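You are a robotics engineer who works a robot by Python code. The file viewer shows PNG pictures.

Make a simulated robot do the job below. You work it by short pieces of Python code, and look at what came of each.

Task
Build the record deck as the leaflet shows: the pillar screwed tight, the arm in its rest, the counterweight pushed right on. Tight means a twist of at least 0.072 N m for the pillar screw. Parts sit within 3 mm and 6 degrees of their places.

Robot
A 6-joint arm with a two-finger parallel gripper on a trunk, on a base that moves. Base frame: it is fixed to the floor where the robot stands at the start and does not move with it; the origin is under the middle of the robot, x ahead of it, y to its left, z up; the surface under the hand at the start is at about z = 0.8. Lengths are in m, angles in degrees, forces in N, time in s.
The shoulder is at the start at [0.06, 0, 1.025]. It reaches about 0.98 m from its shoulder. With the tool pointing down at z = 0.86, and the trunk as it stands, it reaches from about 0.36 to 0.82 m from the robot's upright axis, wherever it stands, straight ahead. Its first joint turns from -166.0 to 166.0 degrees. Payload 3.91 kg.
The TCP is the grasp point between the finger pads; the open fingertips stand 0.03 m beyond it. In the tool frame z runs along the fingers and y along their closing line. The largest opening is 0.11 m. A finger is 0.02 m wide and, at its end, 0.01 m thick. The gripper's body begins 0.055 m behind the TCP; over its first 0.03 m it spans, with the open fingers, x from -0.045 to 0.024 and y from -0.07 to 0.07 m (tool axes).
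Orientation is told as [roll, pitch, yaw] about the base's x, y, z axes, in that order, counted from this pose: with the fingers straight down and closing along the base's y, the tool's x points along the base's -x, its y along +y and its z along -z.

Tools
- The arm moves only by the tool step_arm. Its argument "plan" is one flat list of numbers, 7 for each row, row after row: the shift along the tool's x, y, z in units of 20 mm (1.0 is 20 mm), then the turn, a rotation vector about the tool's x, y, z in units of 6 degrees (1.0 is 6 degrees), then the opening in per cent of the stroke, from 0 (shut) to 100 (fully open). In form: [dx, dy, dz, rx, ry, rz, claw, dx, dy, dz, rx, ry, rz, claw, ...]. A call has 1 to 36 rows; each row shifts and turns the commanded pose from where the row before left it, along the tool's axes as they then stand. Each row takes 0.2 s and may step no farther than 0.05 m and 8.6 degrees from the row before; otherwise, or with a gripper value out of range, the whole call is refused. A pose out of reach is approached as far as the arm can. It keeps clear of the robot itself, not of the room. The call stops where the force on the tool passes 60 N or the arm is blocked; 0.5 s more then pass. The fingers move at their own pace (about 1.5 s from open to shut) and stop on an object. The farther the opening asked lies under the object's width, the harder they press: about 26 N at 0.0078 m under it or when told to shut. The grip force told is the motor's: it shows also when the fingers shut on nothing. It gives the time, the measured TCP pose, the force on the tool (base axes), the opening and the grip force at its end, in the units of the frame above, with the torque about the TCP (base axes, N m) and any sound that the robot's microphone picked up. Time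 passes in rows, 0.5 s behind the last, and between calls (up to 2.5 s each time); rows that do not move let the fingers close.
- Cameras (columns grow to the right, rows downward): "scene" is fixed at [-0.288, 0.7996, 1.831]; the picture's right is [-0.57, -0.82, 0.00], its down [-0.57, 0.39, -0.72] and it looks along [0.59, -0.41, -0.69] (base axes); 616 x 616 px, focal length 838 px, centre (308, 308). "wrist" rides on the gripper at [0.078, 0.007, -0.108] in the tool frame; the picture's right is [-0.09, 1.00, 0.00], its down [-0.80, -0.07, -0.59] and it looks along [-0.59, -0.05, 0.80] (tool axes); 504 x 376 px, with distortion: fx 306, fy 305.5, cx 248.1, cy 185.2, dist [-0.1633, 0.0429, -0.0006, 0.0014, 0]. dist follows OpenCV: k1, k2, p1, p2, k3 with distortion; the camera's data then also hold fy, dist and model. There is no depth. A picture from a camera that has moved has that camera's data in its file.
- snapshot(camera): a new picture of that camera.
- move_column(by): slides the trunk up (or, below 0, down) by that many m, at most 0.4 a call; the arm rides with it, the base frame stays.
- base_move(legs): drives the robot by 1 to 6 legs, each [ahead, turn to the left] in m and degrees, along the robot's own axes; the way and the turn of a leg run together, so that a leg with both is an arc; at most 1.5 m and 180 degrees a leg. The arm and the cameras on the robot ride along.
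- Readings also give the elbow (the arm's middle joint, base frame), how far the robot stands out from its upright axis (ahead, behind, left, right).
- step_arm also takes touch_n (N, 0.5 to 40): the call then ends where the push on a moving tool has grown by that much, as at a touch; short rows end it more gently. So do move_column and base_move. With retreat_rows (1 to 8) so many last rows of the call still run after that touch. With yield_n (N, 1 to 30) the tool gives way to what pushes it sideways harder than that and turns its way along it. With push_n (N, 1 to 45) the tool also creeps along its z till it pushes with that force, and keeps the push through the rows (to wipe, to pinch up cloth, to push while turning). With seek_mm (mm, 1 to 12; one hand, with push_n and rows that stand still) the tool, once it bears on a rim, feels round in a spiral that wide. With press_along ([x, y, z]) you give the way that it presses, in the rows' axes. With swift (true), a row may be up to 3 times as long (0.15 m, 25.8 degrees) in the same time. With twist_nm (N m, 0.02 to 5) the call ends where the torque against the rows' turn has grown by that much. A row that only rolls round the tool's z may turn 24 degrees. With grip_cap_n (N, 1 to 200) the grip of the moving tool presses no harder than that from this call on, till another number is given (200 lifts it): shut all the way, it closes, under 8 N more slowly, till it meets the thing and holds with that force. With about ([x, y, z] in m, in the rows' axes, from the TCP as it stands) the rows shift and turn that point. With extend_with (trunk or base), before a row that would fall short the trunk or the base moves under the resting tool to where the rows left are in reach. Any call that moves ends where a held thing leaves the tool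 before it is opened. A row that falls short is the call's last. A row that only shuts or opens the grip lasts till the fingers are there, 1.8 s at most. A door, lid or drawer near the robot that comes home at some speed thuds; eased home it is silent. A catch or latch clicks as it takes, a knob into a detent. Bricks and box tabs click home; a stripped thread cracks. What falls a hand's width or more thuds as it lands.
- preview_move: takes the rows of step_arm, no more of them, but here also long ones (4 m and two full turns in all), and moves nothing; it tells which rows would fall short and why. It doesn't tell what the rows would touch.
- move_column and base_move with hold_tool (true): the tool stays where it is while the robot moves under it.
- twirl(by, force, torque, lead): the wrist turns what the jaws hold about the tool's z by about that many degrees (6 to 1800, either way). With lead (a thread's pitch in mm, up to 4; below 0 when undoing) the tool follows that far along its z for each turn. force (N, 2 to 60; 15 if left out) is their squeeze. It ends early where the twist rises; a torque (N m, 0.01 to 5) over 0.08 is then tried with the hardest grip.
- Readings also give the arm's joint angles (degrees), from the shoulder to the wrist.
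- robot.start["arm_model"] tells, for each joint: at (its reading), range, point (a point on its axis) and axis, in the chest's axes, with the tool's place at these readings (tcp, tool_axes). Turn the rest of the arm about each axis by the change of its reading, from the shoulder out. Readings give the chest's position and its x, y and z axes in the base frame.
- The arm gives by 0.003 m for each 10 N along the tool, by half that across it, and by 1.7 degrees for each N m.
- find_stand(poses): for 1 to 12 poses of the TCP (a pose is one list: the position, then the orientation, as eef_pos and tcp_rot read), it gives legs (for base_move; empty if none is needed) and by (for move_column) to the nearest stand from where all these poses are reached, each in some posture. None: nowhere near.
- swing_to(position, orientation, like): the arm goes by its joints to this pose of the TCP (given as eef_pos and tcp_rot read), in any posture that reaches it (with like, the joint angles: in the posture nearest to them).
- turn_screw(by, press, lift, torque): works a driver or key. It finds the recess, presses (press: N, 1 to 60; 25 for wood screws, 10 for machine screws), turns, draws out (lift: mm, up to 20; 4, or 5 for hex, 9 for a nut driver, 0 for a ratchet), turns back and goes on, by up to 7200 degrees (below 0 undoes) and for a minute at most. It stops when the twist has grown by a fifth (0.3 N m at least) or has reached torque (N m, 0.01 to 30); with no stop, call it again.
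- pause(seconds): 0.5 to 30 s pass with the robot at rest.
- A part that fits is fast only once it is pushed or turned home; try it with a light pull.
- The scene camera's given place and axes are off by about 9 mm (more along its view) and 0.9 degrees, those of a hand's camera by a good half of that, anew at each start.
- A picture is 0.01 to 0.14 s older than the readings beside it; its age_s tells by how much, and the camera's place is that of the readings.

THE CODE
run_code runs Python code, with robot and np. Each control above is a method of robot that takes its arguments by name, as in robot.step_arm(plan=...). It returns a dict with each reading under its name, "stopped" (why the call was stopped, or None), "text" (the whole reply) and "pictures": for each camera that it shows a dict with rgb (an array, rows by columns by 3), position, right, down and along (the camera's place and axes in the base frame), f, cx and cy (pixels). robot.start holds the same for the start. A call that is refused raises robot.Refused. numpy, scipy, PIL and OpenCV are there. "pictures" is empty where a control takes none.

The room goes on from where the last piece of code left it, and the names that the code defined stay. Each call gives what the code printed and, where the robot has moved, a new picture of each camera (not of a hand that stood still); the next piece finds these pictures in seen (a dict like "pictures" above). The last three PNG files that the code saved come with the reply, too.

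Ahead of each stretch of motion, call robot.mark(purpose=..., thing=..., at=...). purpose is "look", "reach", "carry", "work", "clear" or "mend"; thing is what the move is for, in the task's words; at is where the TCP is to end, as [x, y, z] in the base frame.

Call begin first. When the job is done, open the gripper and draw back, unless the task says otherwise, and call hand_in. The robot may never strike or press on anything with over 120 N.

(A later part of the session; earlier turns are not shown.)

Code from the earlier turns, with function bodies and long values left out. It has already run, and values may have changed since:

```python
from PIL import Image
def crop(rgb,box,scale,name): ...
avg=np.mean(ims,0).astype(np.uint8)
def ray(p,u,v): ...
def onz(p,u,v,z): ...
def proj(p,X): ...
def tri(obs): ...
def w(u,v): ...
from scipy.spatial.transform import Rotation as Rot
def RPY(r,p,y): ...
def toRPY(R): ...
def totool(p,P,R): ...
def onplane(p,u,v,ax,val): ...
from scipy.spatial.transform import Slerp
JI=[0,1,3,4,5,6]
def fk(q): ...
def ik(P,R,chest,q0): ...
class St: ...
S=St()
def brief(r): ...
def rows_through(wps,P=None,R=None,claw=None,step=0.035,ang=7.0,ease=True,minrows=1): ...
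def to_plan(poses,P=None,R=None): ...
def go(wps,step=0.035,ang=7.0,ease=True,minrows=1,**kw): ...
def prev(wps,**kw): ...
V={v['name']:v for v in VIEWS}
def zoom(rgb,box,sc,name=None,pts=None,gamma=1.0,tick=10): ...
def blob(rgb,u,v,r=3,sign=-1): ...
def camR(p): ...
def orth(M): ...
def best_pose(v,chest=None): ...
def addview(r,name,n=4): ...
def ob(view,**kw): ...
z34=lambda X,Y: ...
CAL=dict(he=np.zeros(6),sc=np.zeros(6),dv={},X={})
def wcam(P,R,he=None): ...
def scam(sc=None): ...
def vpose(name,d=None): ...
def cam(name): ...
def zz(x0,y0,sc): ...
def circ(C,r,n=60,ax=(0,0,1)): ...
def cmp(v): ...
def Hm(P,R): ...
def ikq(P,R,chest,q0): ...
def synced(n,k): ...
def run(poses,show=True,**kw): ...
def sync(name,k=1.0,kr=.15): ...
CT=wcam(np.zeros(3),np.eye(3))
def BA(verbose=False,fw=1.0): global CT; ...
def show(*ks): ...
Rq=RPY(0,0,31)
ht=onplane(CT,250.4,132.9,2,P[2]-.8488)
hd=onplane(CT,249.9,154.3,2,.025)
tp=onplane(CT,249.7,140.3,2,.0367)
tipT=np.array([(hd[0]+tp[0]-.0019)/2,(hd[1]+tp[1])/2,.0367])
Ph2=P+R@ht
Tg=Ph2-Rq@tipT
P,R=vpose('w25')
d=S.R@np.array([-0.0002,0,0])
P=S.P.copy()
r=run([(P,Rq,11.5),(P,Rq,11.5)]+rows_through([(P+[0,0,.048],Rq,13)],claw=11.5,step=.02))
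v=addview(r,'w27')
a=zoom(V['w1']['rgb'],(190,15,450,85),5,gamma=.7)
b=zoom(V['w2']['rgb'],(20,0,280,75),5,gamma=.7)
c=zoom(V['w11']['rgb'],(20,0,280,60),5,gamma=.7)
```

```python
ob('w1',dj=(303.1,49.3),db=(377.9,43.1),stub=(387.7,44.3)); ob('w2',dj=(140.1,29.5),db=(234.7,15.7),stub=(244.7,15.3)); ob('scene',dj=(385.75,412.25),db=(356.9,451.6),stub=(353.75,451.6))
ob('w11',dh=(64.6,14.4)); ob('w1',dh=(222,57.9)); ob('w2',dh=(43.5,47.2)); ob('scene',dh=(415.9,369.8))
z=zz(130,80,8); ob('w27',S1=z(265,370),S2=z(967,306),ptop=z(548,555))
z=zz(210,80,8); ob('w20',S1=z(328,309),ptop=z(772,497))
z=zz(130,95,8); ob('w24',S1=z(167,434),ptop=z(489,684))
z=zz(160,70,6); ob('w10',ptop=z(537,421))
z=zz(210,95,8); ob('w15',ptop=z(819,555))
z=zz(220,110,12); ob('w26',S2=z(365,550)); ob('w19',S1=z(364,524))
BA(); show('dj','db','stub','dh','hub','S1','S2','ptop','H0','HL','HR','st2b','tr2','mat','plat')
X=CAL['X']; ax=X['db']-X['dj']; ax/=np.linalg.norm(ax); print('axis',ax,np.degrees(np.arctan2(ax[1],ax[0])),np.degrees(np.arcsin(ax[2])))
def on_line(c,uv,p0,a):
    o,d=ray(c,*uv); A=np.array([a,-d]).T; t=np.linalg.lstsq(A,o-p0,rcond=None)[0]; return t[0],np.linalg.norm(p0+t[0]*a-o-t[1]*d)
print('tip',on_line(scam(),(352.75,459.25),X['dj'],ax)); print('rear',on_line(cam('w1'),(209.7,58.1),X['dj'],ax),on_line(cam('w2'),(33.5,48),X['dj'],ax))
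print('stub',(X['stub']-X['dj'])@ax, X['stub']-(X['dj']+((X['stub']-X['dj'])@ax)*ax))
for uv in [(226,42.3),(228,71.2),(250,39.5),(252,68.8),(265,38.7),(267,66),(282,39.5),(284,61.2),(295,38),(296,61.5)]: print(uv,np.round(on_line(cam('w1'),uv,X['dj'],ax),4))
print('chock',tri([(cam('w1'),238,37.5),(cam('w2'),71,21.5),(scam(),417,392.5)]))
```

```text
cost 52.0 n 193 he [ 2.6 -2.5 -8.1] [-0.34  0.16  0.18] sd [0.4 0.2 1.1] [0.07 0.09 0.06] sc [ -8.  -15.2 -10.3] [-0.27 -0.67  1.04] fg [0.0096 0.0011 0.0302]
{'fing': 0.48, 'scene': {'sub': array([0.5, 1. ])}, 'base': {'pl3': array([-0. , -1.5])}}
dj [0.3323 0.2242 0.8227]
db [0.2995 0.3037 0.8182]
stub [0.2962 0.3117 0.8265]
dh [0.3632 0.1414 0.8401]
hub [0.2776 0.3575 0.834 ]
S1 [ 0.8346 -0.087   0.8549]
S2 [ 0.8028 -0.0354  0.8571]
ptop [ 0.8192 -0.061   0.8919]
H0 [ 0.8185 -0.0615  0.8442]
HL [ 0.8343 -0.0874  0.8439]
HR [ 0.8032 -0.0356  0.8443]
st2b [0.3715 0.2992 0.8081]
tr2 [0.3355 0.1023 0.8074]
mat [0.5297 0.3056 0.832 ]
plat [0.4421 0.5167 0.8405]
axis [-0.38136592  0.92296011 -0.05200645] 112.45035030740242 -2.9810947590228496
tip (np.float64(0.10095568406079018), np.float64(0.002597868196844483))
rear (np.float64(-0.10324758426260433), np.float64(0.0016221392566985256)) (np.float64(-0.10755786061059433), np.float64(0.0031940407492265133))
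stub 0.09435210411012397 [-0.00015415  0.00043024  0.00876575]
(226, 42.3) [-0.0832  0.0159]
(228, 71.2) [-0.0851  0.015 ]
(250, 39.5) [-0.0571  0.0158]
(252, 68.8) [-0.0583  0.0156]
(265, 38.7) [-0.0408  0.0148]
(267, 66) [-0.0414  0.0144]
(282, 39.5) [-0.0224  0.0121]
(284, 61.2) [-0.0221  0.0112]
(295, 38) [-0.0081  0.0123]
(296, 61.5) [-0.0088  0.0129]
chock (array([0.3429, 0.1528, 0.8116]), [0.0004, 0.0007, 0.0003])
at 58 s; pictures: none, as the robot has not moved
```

```python
def frame(zdir,xhint):
    zdir=np.array(zdir,float);zdir/=np.linalg.norm(zdir);x=np.array(xhint,float);x=x-zdir*(x@zdir);x/=np.linalg.norm(x)
    return np.array([x,np.cross(zdir,x),zdir]).T
UP=np.array([0,0,1.])
def az(a): return np.array([np.cos(np.radians(a)),np.sin(np.radians(a)),0])
def tilt(a,th): return az(a)*np.cos(np.radians(th))-UP*np.sin(np.radians(th))
DA=112.45
Rd=frame(tilt(DA,24),UP)
cross=X['dj']-0.055*az(DA); cross[2]=0.8245
Pd=cross-Rd[:,2]*0.019; Ppre=Pd-Rd[:,2]*0.075
print(Pd,Ppre,toRPY(Rd))
def body_pts(gap=.11):
    pts=[[x,y,z_] for x in(-.045,.024) for y in(-.053,.053) for z_ in(-.055,-.085)]
    pts+=[[x,y*(gap/2+t),z_] for x in(-.01,.01) for y in(-1,1) for t,z_ in((0,.03),(.01,.03),(.015,.003),(.015,-.055))]
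    pts+=[[.081+dx,.005+dy,-.125+dz] for dx in(-.02,.025) for dy in(-.022,.022) for dz in(-.025,.02)]
    pts+=[[.047*np.cos(a),.047*np.sin(a),z_] for a in np.arange(0,6.28,.5) for z_ in(-.14,-.205,-.24)]
    return np.array(pts)
def check(poses,chest=None,every=1):
    q=np.array(S.last['joint angles'],float); chest=np.array(S.last['chest position']) if chest is None else chest
    for i,(p,R,c) in enumerate(poses):
        q,e=ik(p,R,chest,q); b=body_pts(c/100*.11)@R.T+p; k=b[:,2].argmin()
        if i%every==0 or i==len(poses)-1: print(i,p.round(3),q[JI],e,'low',b[k].round(3))
Rmid=Slerp([0,1],Rot.from_matrix([Rq,Rd]))([.15,.75]).as_matrix()
wps=[([0.75,-0.02,0.975],Rmid[0],20),([0.46,0.07,0.95],Rmid[1],45),(Ppre,Rd,50)]
poses=rows_through(wps,step=.04,ang=7.5); check(poses+[(Pd,Rd,50)],every=2); prev(wps,step=.04,ang=7.5)
```

```text
[0.35995817 0.15727744 0.832228  ] [0.38612283 0.09395413 0.86273324] [-1.27222187e-14  6.60000000e+01 -6.75500000e+01]
0 [ 0.79  -0.032  0.938] [  2.9  53.8  55.6   0.7  72.8 -31.4] 0.0 low [ 0.807 -0.043  0.907]
2 [ 0.747 -0.019  0.975] [  3.   49.6  58.5   4.3  82.6 -21.4] 0.0 low [ 0.757 -0.034  0.941]
4 [ 0.687 -0.     0.97 ] [  3.2  44.3  70.9   9.4  83.4 -12.3] 0.0 low [ 0.689 -0.017  0.934]
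6 [0.626 0.018 0.964] [ 3.8 39.6 82.8 15.4 83.5 -4.3] 0.0 low [0.62  0.001 0.927]
8 [0.566 0.037 0.959] [ 4.8 35.2 94.8 22.2 82.6  2.4] 0.0 low [0.55  0.021 0.922]
10 [0.505 0.056 0.954] [  6.1  31.3 107.   29.5  80.9   7.6] 0.0 low [0.48  0.044 0.919]
12 [0.451 0.073 0.939] [  7.9  29.6 118.5  37.3  78.1  10.6] 0.0 low [0.416 0.066 0.907]
14 [0.414 0.085 0.895] [ 10.3  34.6 126.8  45.8  73.6   9.6] 0.0 low [0.373 0.086 0.869]
16 [0.386 0.094 0.863] [ 12.2  39.8 132.3  52.8  70.6   6.9] 0.0 low [0.352 0.105 0.841]
17 [0.36  0.157 0.832] [  2.7  44.  136.6  65.1  65.8  -0.6] 0.0 low [0.326 0.168 0.811]
every row is in reach
at 58 s; pictures: scene, wrist
```

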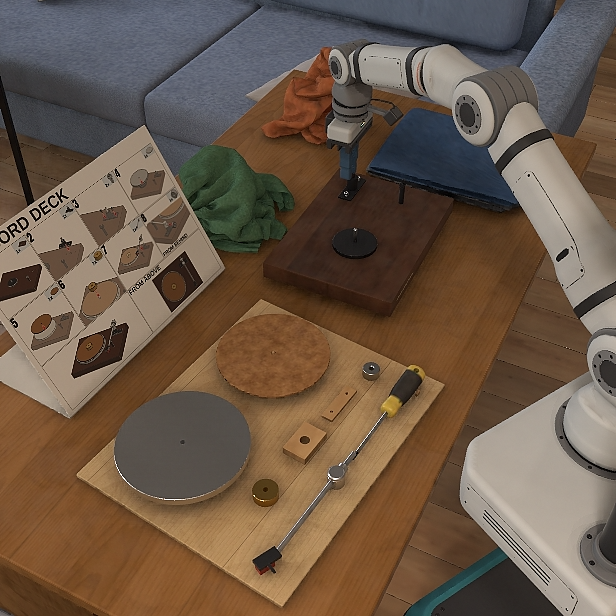

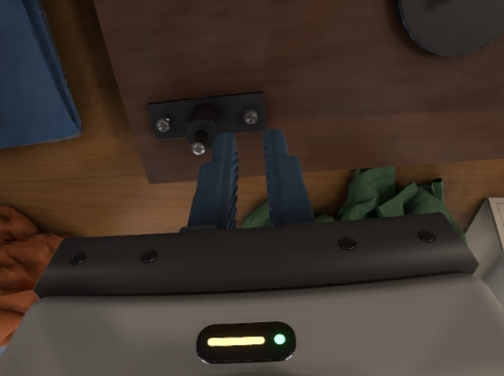

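```python
robot.mark(purpose='reach',thing='screwdriver',at=[round(float(x),3) for x in Pd])
r=run(poses); v=addview(r,'w28'); cmp(v)
names=['dj','db','stub','dh','hub','cw','puck','mat','plat','st1','st2']
pp=proj(cam('w28'),np.array([CAL['X'][k] for k in names]))
zoom(v['rgb'],(0,0,504,250),2.5,'a.png',pts=pp,gamma=.7,tick=20)
zoom(v['rgb'],(180,0,320,150),7,'b.png',pts=pp,gamma=.7);
def scene(n=3): return np.mean([robot.snapshot(camera='scene')['pictures']['scene']['rgb'].astype(float) for i in range(n)],0).astype(np.uint8)
sc=scene(); P,R=vpose('w28')
zoom(sc,(360,240,520,420),6,'c.png',gamma=.65,pts=proj(scam(),body_pts(.055)[:24]@R.T+P));
```

```text
t 62.2 pos [0.3843, 0.0946, 0.8623] rot [0.3, 66.0, -67.4] F [0.4, -0.6, 0.4] T [0.0, -0.02, 0.0] gap 0.055 grip 0.1 q [12.3, 40.0, 0.0, 132.3, 52.8, 70.5, 6.6] chest [0.0326, -0.0001, 1.0244] stop None
  > joints allow a turn about the tool's z of: [160.0, -170.0]
  > stops so far: 1
  err mm [-1.1  0.1 -0.8] deg [ 0.03 -0.11 -0.06]
w28 cam [-1.6 -0.8 -0.8] [ 0.04 -0.09  0.14] eef [-1.8  0.6 -0.4] [ 0.05 -0.11 -0.12] fk [-0.4 -0.4 -1.2] [ 0.01 -0.1   0.  ]
at 62 s; pictures: scene, wrist, a.png, b.png, c.png
```

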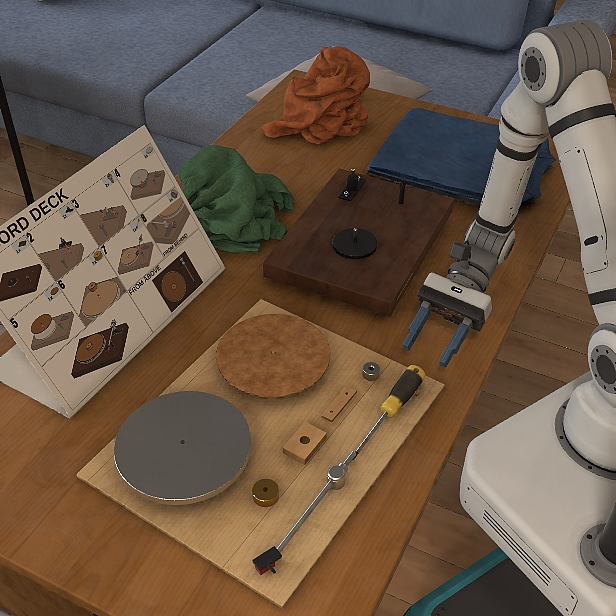

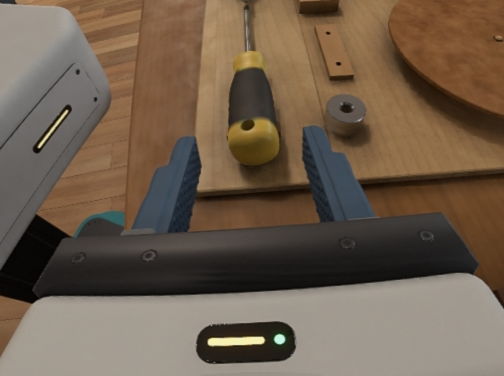

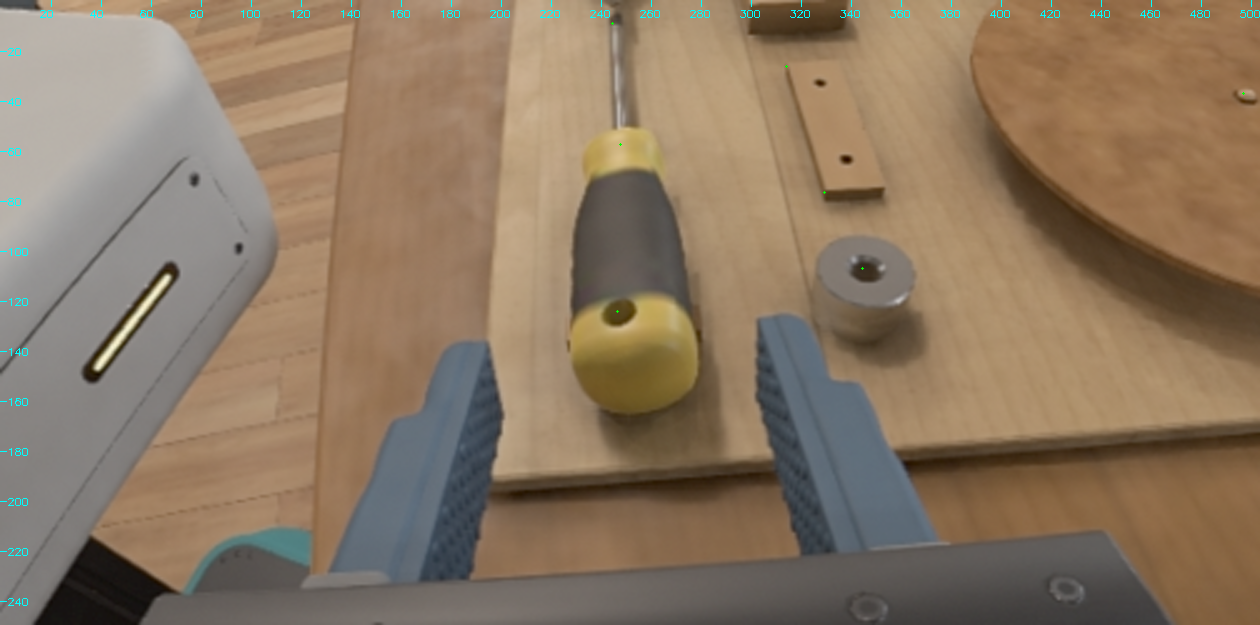

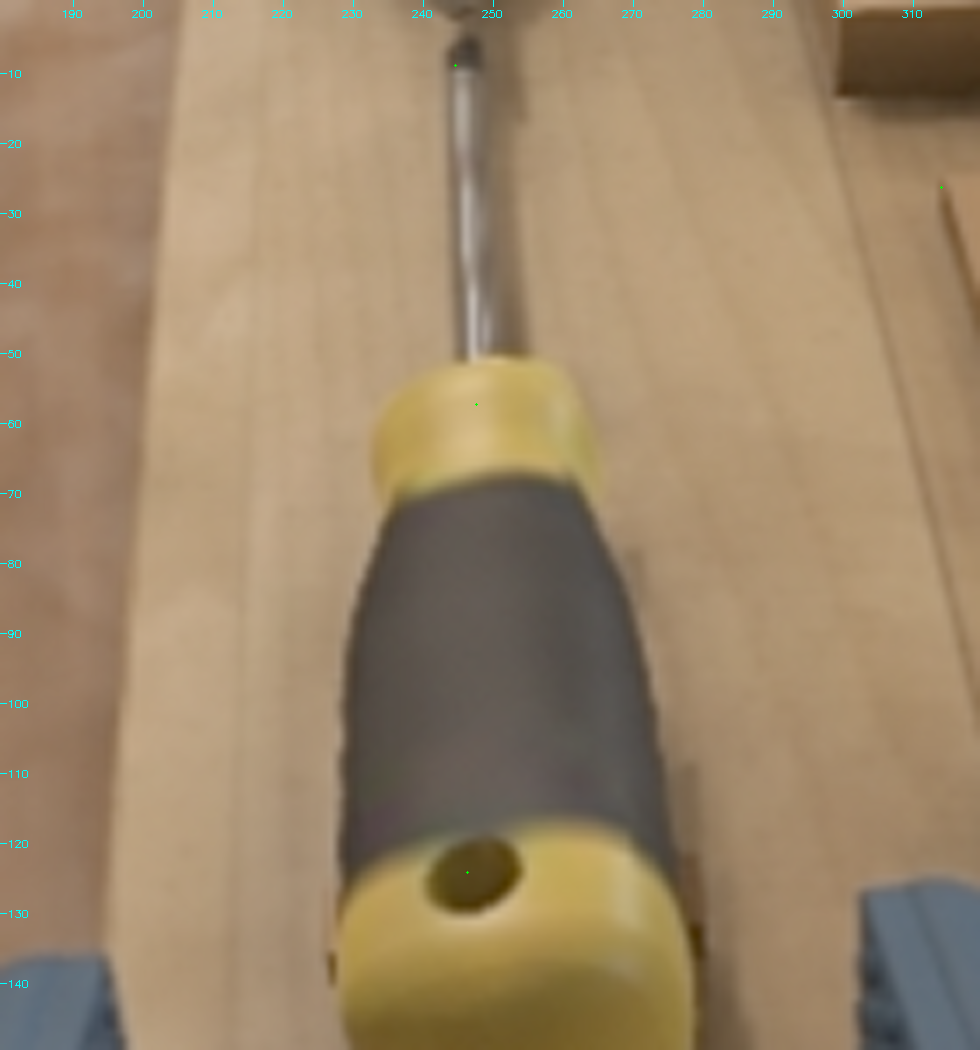

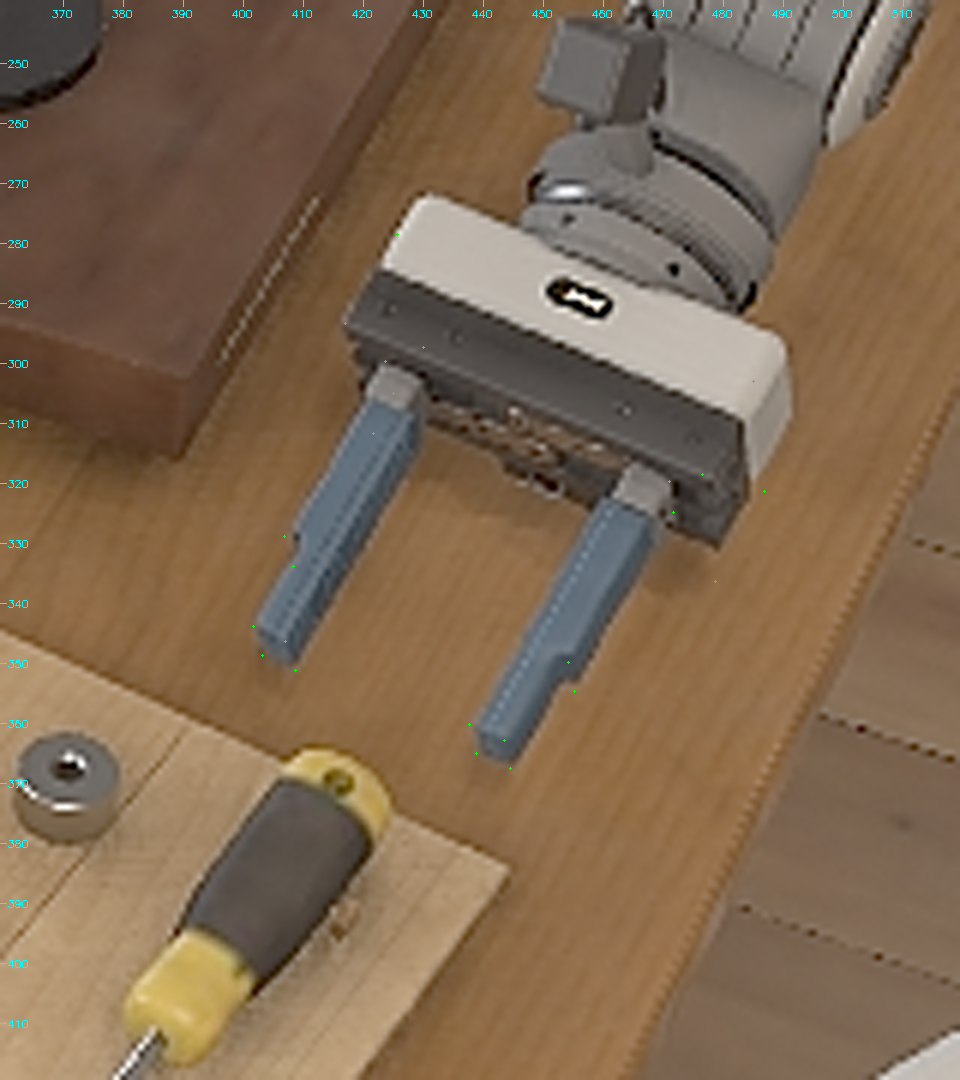

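```python
z=zz(180,0,7)
ob('w28',dh=z(473,875),st1=w(826,191),st2=w(788,67),cw=w(866,268),mat=w(1246,95),db=z(466,66))
BA(); show('dj','db','stub','dh','cw','mat','st1','st2','st2b','tr2','H0','S1','S2')
X=CAL['X']; c=cam('w28')
for l,r_ in [((338,940),(697,915)),((341,750),(660,735)),((371,460),(604,440))]:
    a=onz(c,*z(*l),.8245); b=onz(c,*z(*r_),.8235); m=(a+b)/2; print(m.round(4),np.linalg.norm(a-b).round(4),'s',((m-X['dj'])@az(DA)).round(4),'lat',((m-X['dj'])@az(DA-90)).round(4))
print('tray edge',onz(c,*w(700,473),.808),onz(c,*w(700,484),.803),onz(c,*w(700,484),.802))
print('tip?',on_line(c,z(466,36),X['dj'],(X['db']-X['dj'])/np.linalg.norm(X['db']-X['dj'])))
```

```text
cost 55.0 n 205 he [ 2.5 -2.3 -7.9] [-0.29  0.15  0.2 ] sd [0.4 0.2 0.6] [0.06 0.08 0.06] sc [ -7.7 -13.7 -10.2] [-0.32 -0.66  1.01] fg [0.0096 0.001  0.0301]
{'fing': 0.42, 'base': {'pl3': array([-0. , -1.5])}, 'scene': {'sub': array([0.6, 1. ])}}
dj [0.3326 0.2241 0.8224]
db [0.2999 0.3038 0.8177]
stub [0.2965 0.3117 0.8261]
dh [0.3634 0.1413 0.8398]
cw [0.4181 0.1885 0.8244]
mat [0.5303 0.3056 0.8314]
st1 [0.4    0.2305 0.8128]
st2 [0.3722 0.2993 0.8117]
st2b [0.3717 0.2992 0.8079]
tr2 [0.3357 0.1022 0.8073]
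H0 [ 0.8186 -0.0616  0.8444]
S1 [ 0.8347 -0.0869  0.8549]
S2 [ 0.803  -0.0353  0.8569]
[0.3637 0.1487 0.824 ] 0.0343 s -0.0816 lat -0.0001
[0.3539 0.1712 0.824 ] 0.0325 s -0.0571 lat -0.0006
[0.3367 0.2145 0.824 ] 0.0267 s -0.0104 lat 0.0001
tray edge [0.39065596 0.12095766 0.808     ] [0.39088094 0.1204144  0.803     ] [0.39073414 0.12092506 0.802     ]
tip? (np.float64(0.09595616550061023), np.float64(0.0006823087358118944))
at 62 s; pictures: none, as the robot has not moved
```

```python
sync('w28',1.0,.3)
cross=X['dj']-0.055*az(DA); cross[2]=0.8248
Pd=cross-Rd[:,2]*0.019
r=go([(Pd,Rd,42)],step=.015,touch_n=6)
if not r['stopped']:
    r=run([(Pd,Rd,0)])
v=addview(r,'w29'); cmp(v)
zoom(v['rgb'],(150,0,350,240),4.5,'a.png',gamma=.7,tick=20)
sc=scene(); zoom(sc,(320,320,480,490),6,'b.png',gamma=.65);
```

```text
t 65.6 pos [0.3602, 0.1582, 0.8334] rot [-0.1, 65.9, -67.4] F [0.2, 0.6, -1.0] T [0.03, 0.0, -0.03] gap 0.046 grip 0.0 q [2.6, 43.8, 0.0, 136.2, 64.8, 66.0, 0.0] chest [0.0326, -0.0002, 1.0244] stop None
  > joints allow a turn about the tool's z of: [170.0, -170.0]
  > stops so far: 1
  err mm [1.  0.4 1. ] deg [-0.06  0.    0.2 ]
t 66.4 pos [0.3602, 0.1584, 0.8333] rot [-0.1, 66.0, -67.4] F [0.4, 0.7, 1.1] T [0.03, 0.04, 0.02] gap 0.0329 grip 26.3 q [2.5, 43.8, 0.0, 136.2, 64.8, 66.1, 0.0] chest [0.0325, -0.0001, 1.0245] stop None
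  > mean force: [0.11, 0.12, 0.05]
  > joints allow a turn about the tool's z of: [170.0, -170.0]
  > stops so far: 1
  err mm [0.7 0.9 1.2] deg [0.04 0.04 0.25]
w29 cam [-0.1  0.2  0.4] [0.06 0.06 0.19] eef [-0.   1.1  0.8] [-0.02  0.04  0.24] fk [1.5 0.6 1.6] [0.09 0.04 0.25]
at 66 s; pictures: scene, wrist, a.png, b.png
```

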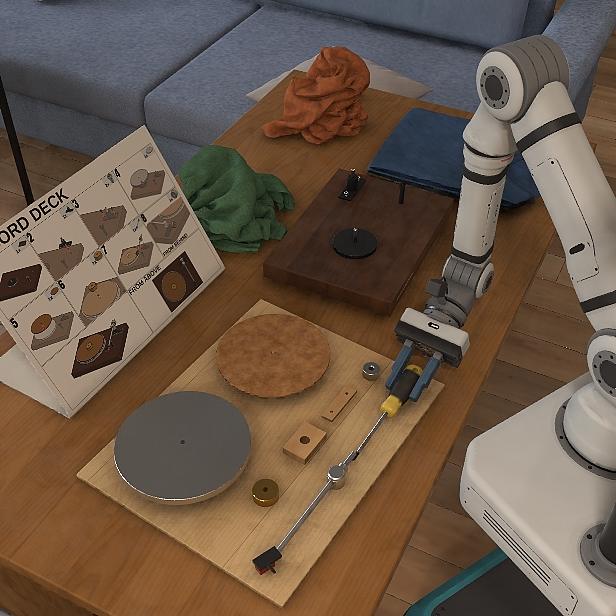

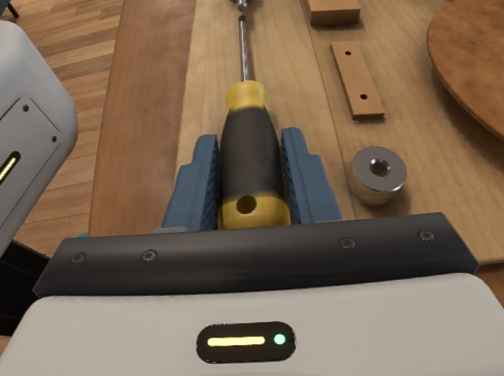

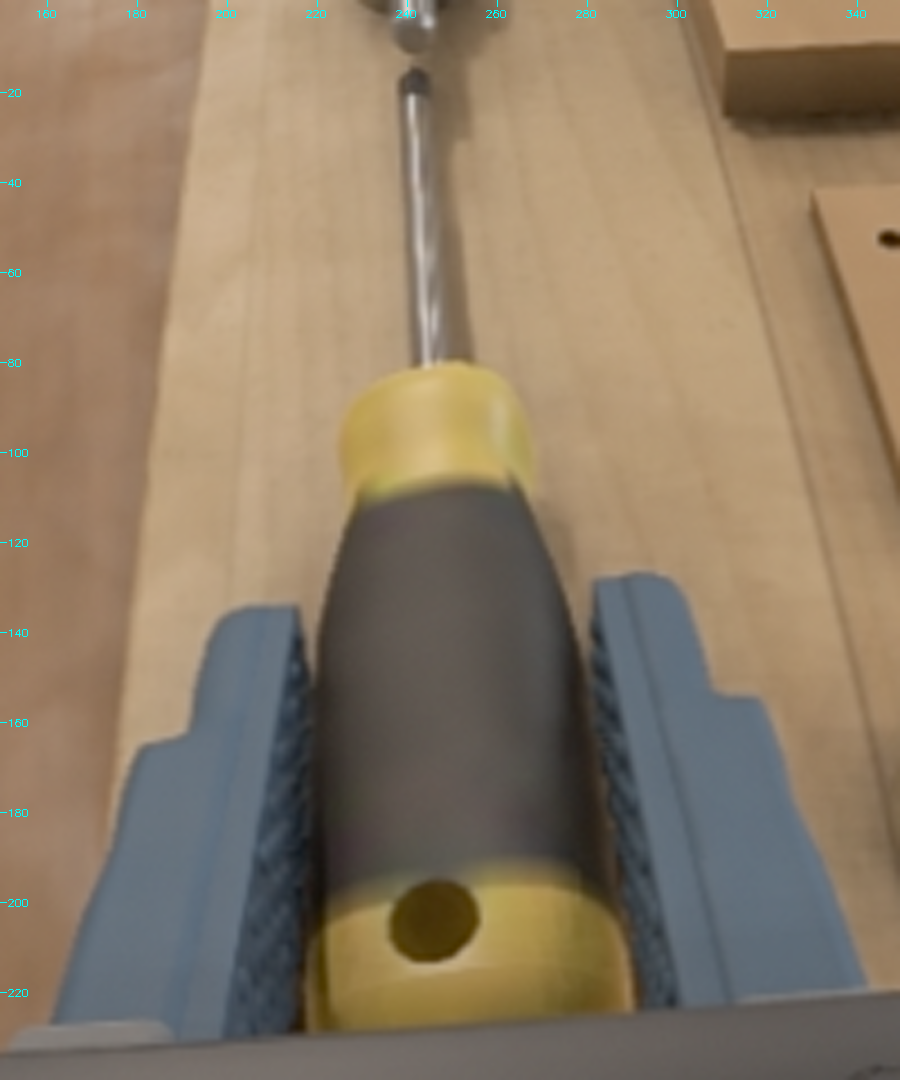

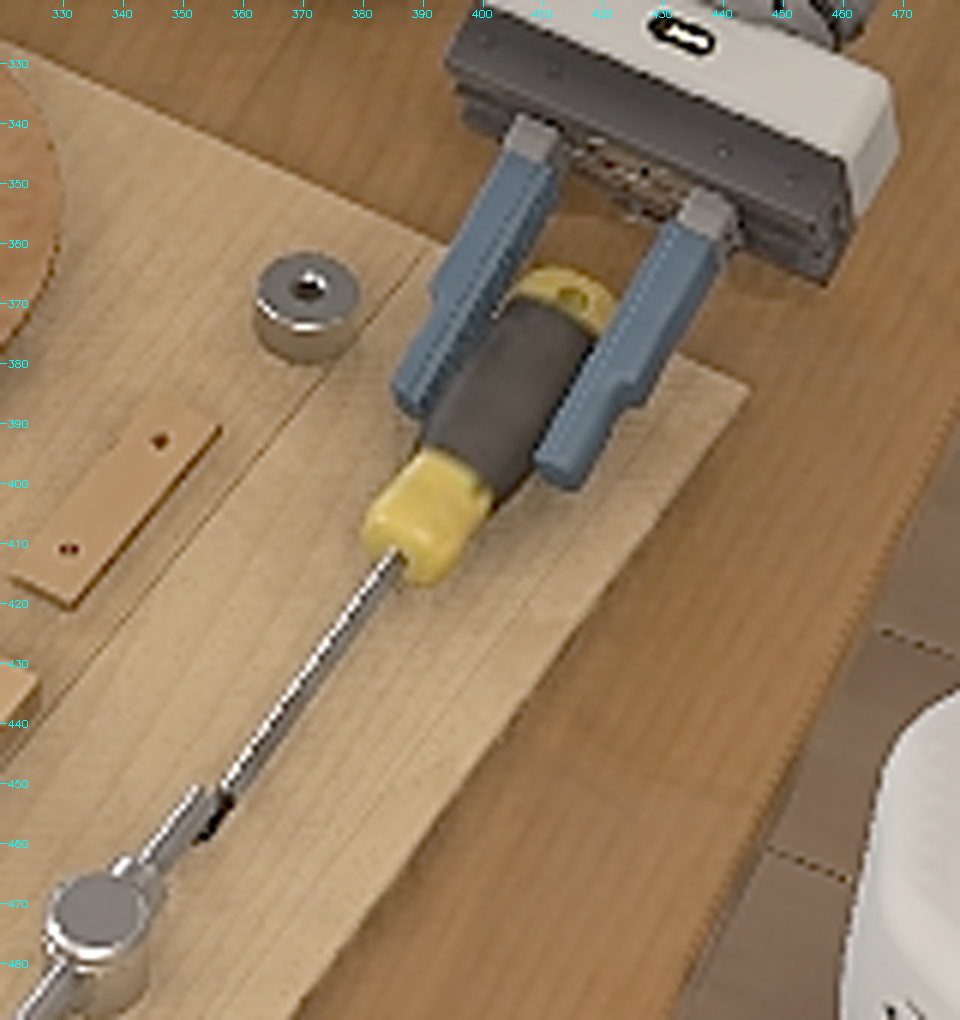

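```python
hh=tri([(cam('w21'),382.3,128.6),(cam('w22'),389.8,144.6),(cam('w11'),436.5,111.5),(scam(),304.6,439.6)]); print(hh)
HH=hh[0]
P,R=vpose('w29'); dax=(X['db']-X['dj'])/np.linalg.norm(X['db']-X['dj'])
print(on_line(cam('w29'),(241.7,14.2),X['dj'],dax))
tipW=X['dj']+0.099*dax; tipT=R.T@(tipW-P); djT=R.T@(X['dj']-P); print(tipT,djT,np.degrees(np.arctan2((tipT-djT)[0],(tipT-djT)[2])))
DRV0=dict(P=P.copy(),R=R.copy(),tip=tipW.copy(),tipT=tipT.copy())
sync('w29',1.0,.15)
Rv=RPY(0,0,DA-180)
sl=Slerp([0,1],Rot.from_matrix([Rd,Rv]))
tip0=S.P+S.R@tipT
def about(poses_tip,pt): return [(p-R_@pt,R_,c) for p,R_,c in poses_tip]
p1=rows_through([(tip0-.016*az(DA)+[0,0,.0015],Rd,0)],P=tip0,step=.008,ease=False)
p2=rows_through([(tip0-.022*az(DA)+[0,0,.04],sl(.2).as_matrix(),0),([HH[0]-.005,HH[1]-.008,.862],sl(.92).as_matrix(),0),([HH[0],HH[1],.837],Rv,0)],P=p1[-1][0],step=.018,ang=5.5)
poses=about(p1+p2,tipT); check(poses,every=3)
robot.mark(purpose='carry',thing='screwdriver',at=[round(float(x),3) for x in poses[-1][0]])
r=run(poses); v=addview(r,'w30'); cmp(v)
P,R=vpose('w30')
zoom(v['rgb'],(150,0,350,240),4.5,'a.png',gamma=.7,tick=20,pts=proj(CT,np.array([tipT,djT])))
sc=scene(); zoom(sc,(270,300,400,470),6,'b.png',gamma=.65,pts=proj(scam(),np.array([P+R@tipT,P+R@djT,HH])));
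```

```text
(array([0.3571, 0.3582, 0.8229]), [0.0003, 0.0005, 0.0002, 0.0])
(np.float64(0.09679474405895806), np.float64(0.0010852281281189097))
[0.0542351  0.00025854 0.16278805] [ 0.01907647 -0.0003769   0.07024364] 20.80233076047148
0 [0.363 0.153 0.834] [3.300e+00 4.380e+01 1.361e+02 6.410e+01 6.600e+01 1.000e-01] 0.0 low [0.363 0.178 0.813]
3 [0.367 0.143 0.851] [  4.4  39.5 136.8  61.6  65.1   3.7] 0.0 low [0.368 0.167 0.828]
6 [0.369 0.157 0.927] [ -3.   17.9 139.7  55.1  57.9  25.1] 0.0 low [0.363 0.171 0.9  ]
9 [0.375 0.198 0.969] [-17.    7.  136.1  43.4  49.4  52.1] 0.0 low [0.373 0.205 0.939]
12 [0.378 0.249 1.003] [-32.9   4.  128.2  21.3  46.9  85.9] 0.0 low [0.379 0.248 0.971]
15 [0.378 0.301 1.006] [-45.8   9.1 119.7   2.   50.5 112. ] 0.0 low [0.381 0.292 0.976]
16 [0.378 0.308 1.   ] [-47.2  10.5 119.    0.   50.5 114.8] 0.0 low [0.381 0.299 0.97 ]
t 70.4 pos [0.38, 0.3071, 1.0011] rot [0.1, 0.3, -67.6] F [-0.1, 0.7, -0.9] T [0.02, -0.03, 0.02] gap 0.0328 grip 26.3 q [-46.8, 10.6, 0.0, 118.7, 0.3, 50.6, 114.2] chest [0.0324, -0.0001, 1.0245] stop None
  > joints allow a turn about the tool's z of: [50.0, -280.0]
  > stops so far: 1
  err mm [ 2.5 -0.7  1.2] deg [ 0.27  0.06 -0.05]
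w30 cam [ 0.9 -1.6  1.4] [ 0.22  0.19 -0.12] eef [ 2.4 -0.9  1.3] [ 0.32  0.02 -0.05] fk [ 2.6 -0.5  1. ] [ 0.23  0.09 -0.04]
at 70 s; pictures: scene, wrist, a.png, b.png
```

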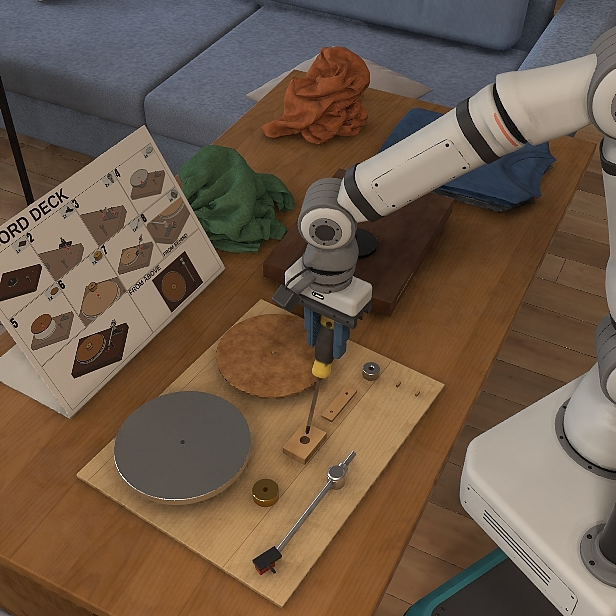

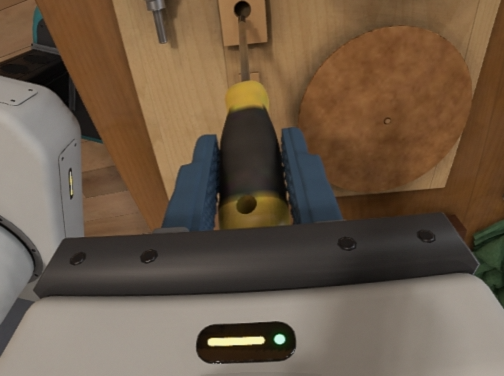

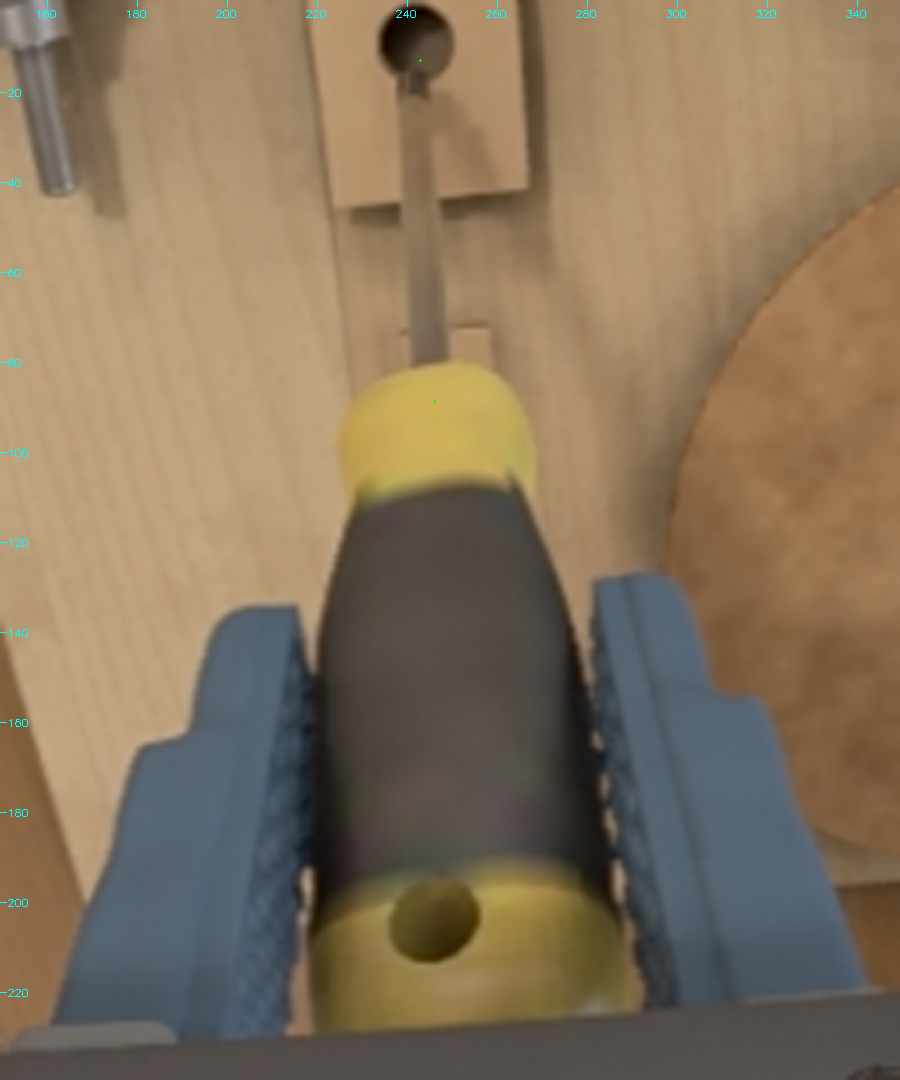

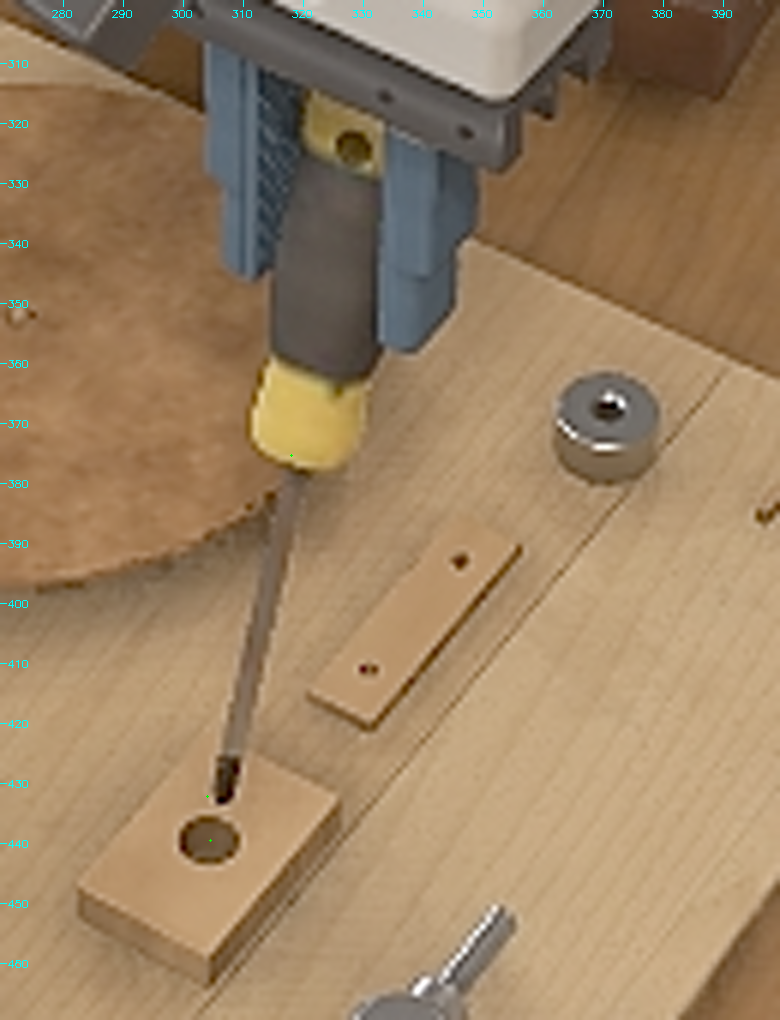

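```python
t=tri([(cam('w30'),241.7,15.2),(scam(),306.3,433.0)]); print(t); P,R=vpose('w30'); tipT=R.T@(t[0]-P); print(tipT)
tipT[1]=-.0003
sync('w30',1.0,.3)
vv=az(DA); tipG=np.array([HH[0],HH[1],.8125])+.002*vv
piv=np.array([-.002,0,.012]); L=np.linalg.norm(tipT-piv); ph0=np.degrees(np.arctan2((tipT-piv)[0],(tipT-piv)[2])); print(L,ph0)
def arc(ph,extra=0): return tipG+extra*vv-L*(np.sin(np.radians(ph))*vv-np.cos(np.radians(ph))*UP)-Rv@piv
robot.mark(purpose='work',thing='screwdriver',at=[round(float(x),3) for x in arc(0,.002)])
r=go([(arc(ph0,-.003)+[0,0,.008],Rv,0),(arc(ph0),Rv,0),(arc(ph0-3,.002),Rv,0),(arc(ph0-6,.002),Rv,0)],step=.006,grip_cap_n=12)
v=addview(r,'w31')
zoom(v['rgb'],(150,0,350,240),4.5,'a.png',gamma=.7,tick=20,pts=proj(CT,np.array([tipT,djT])))
sc=scene(); zoom(sc,(270,300,400,470),6,'b.png',gamma=.65,pts=proj(scam(),np.array([HH])));
```

```text
(array([0.3582, 0.3551, 0.8352]), [0.0006, 0.0006])
[ 0.05181744 -0.00144705  0.16608427]
0.16321264985859726 19.252916418474868
t 72.4 pos [0.3702, 0.3297, 0.9819] rot [0.0, 0.1, -67.7] F [-0.2, -0.6, -1.4] T [-0.08, -0.03, -0.01] gap 0.0327 grip 12.9 q [-49.9, 13.4, 0.0, 118.3, 0.1, 48.3, 117.5] chest [0.0325, -0.0, 1.0244] stop None
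  > joints allow a turn about the tool's z of: [50.0, -290.0]
  > stops so far: 1
  err mm [ 0.9  0.5 -1.4] deg [ 0.07  0.04 -0.13]
at 72 s; pictures: scene, wrist, a.png, b.png
```

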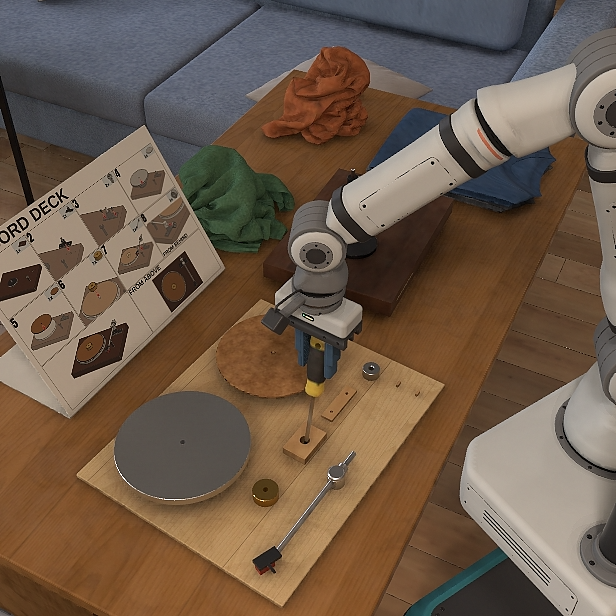

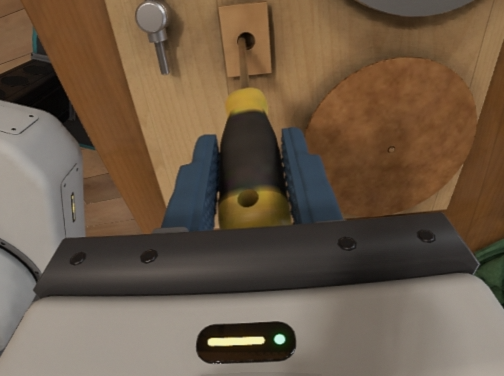

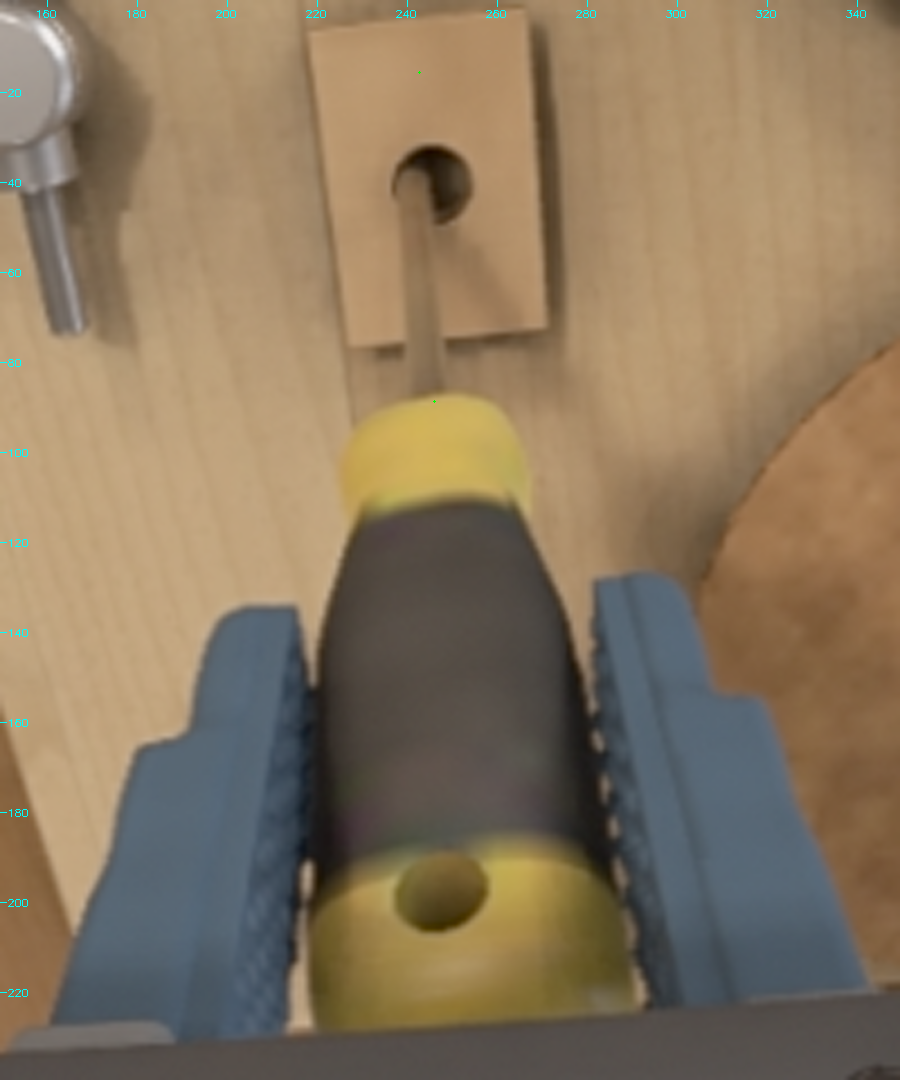

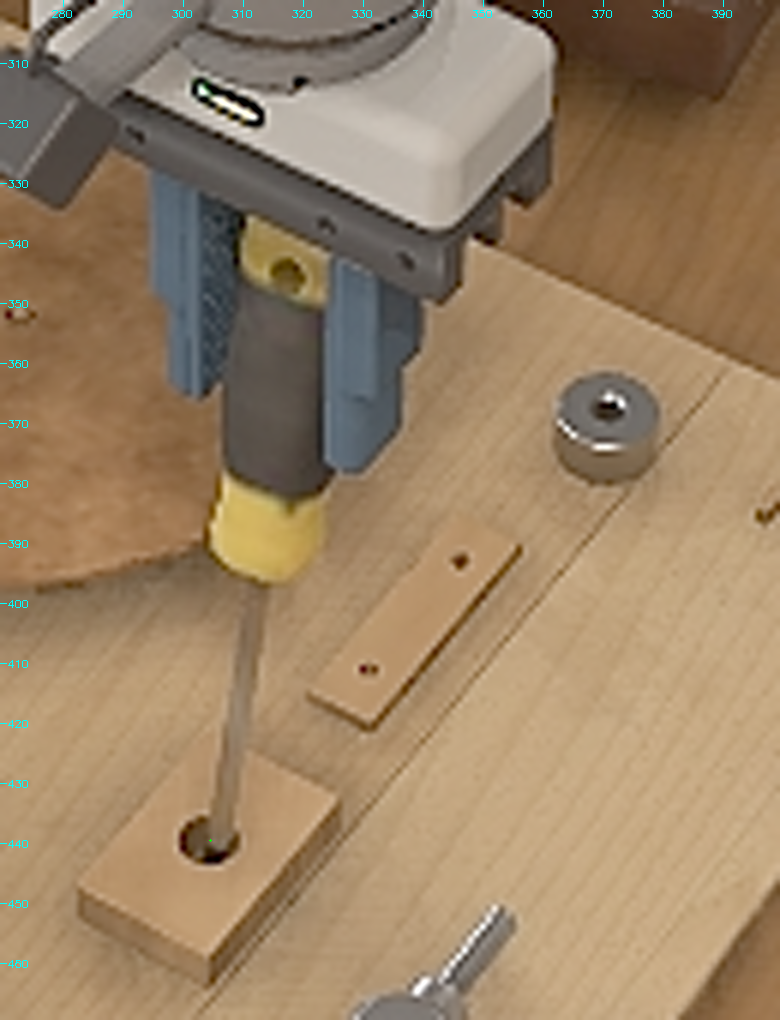

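```python
r=go([(arc(ph,.002),Rv,0) for ph in(10,7,4,2,1)],step=.007)
v=addview(r,'w32')
P,R=vpose('w32'); print('hole in tool',R.T@(HH-P))
axis_pts=np.array([[0,0,z_] for z_ in np.arange(0.0,.18,.01)])
zoom(v['rgb'],(190,30,310,230),5,'a.png',gamma=.7,tick=10,pts=proj(CT,axis_pts))
sc=scene(); zoom(sc,(260,320,360,470),7,'b.png',gamma=.65,pts=proj(scam(),axis_pts@R.T+P));
```

```text
t 74.1 pos [0.3562, 0.3622, 0.9875] rot [0.0, -0.1, -67.6] F [0.3, -1.2, -0.2] T [-0.12, -0.08, 0.02] gap 0.0316 grip 10.6 q [-54.0, 15.0, 0.0, 115.1, -0.1, 50.0, 121.6] chest [0.0325, -0.0001, 1.0244] stop None
  > joints allow a turn about the tool's z of: [50.0, -290.0]
  > stops so far: 1
  err mm [-0.1  0.6 -0.6] deg [-0.11 -0.02 -0.02]
hole in tool [-0.00334628  0.00038648  0.16459956]
at 74 s; pictures: scene, wrist, a.png, b.png
```

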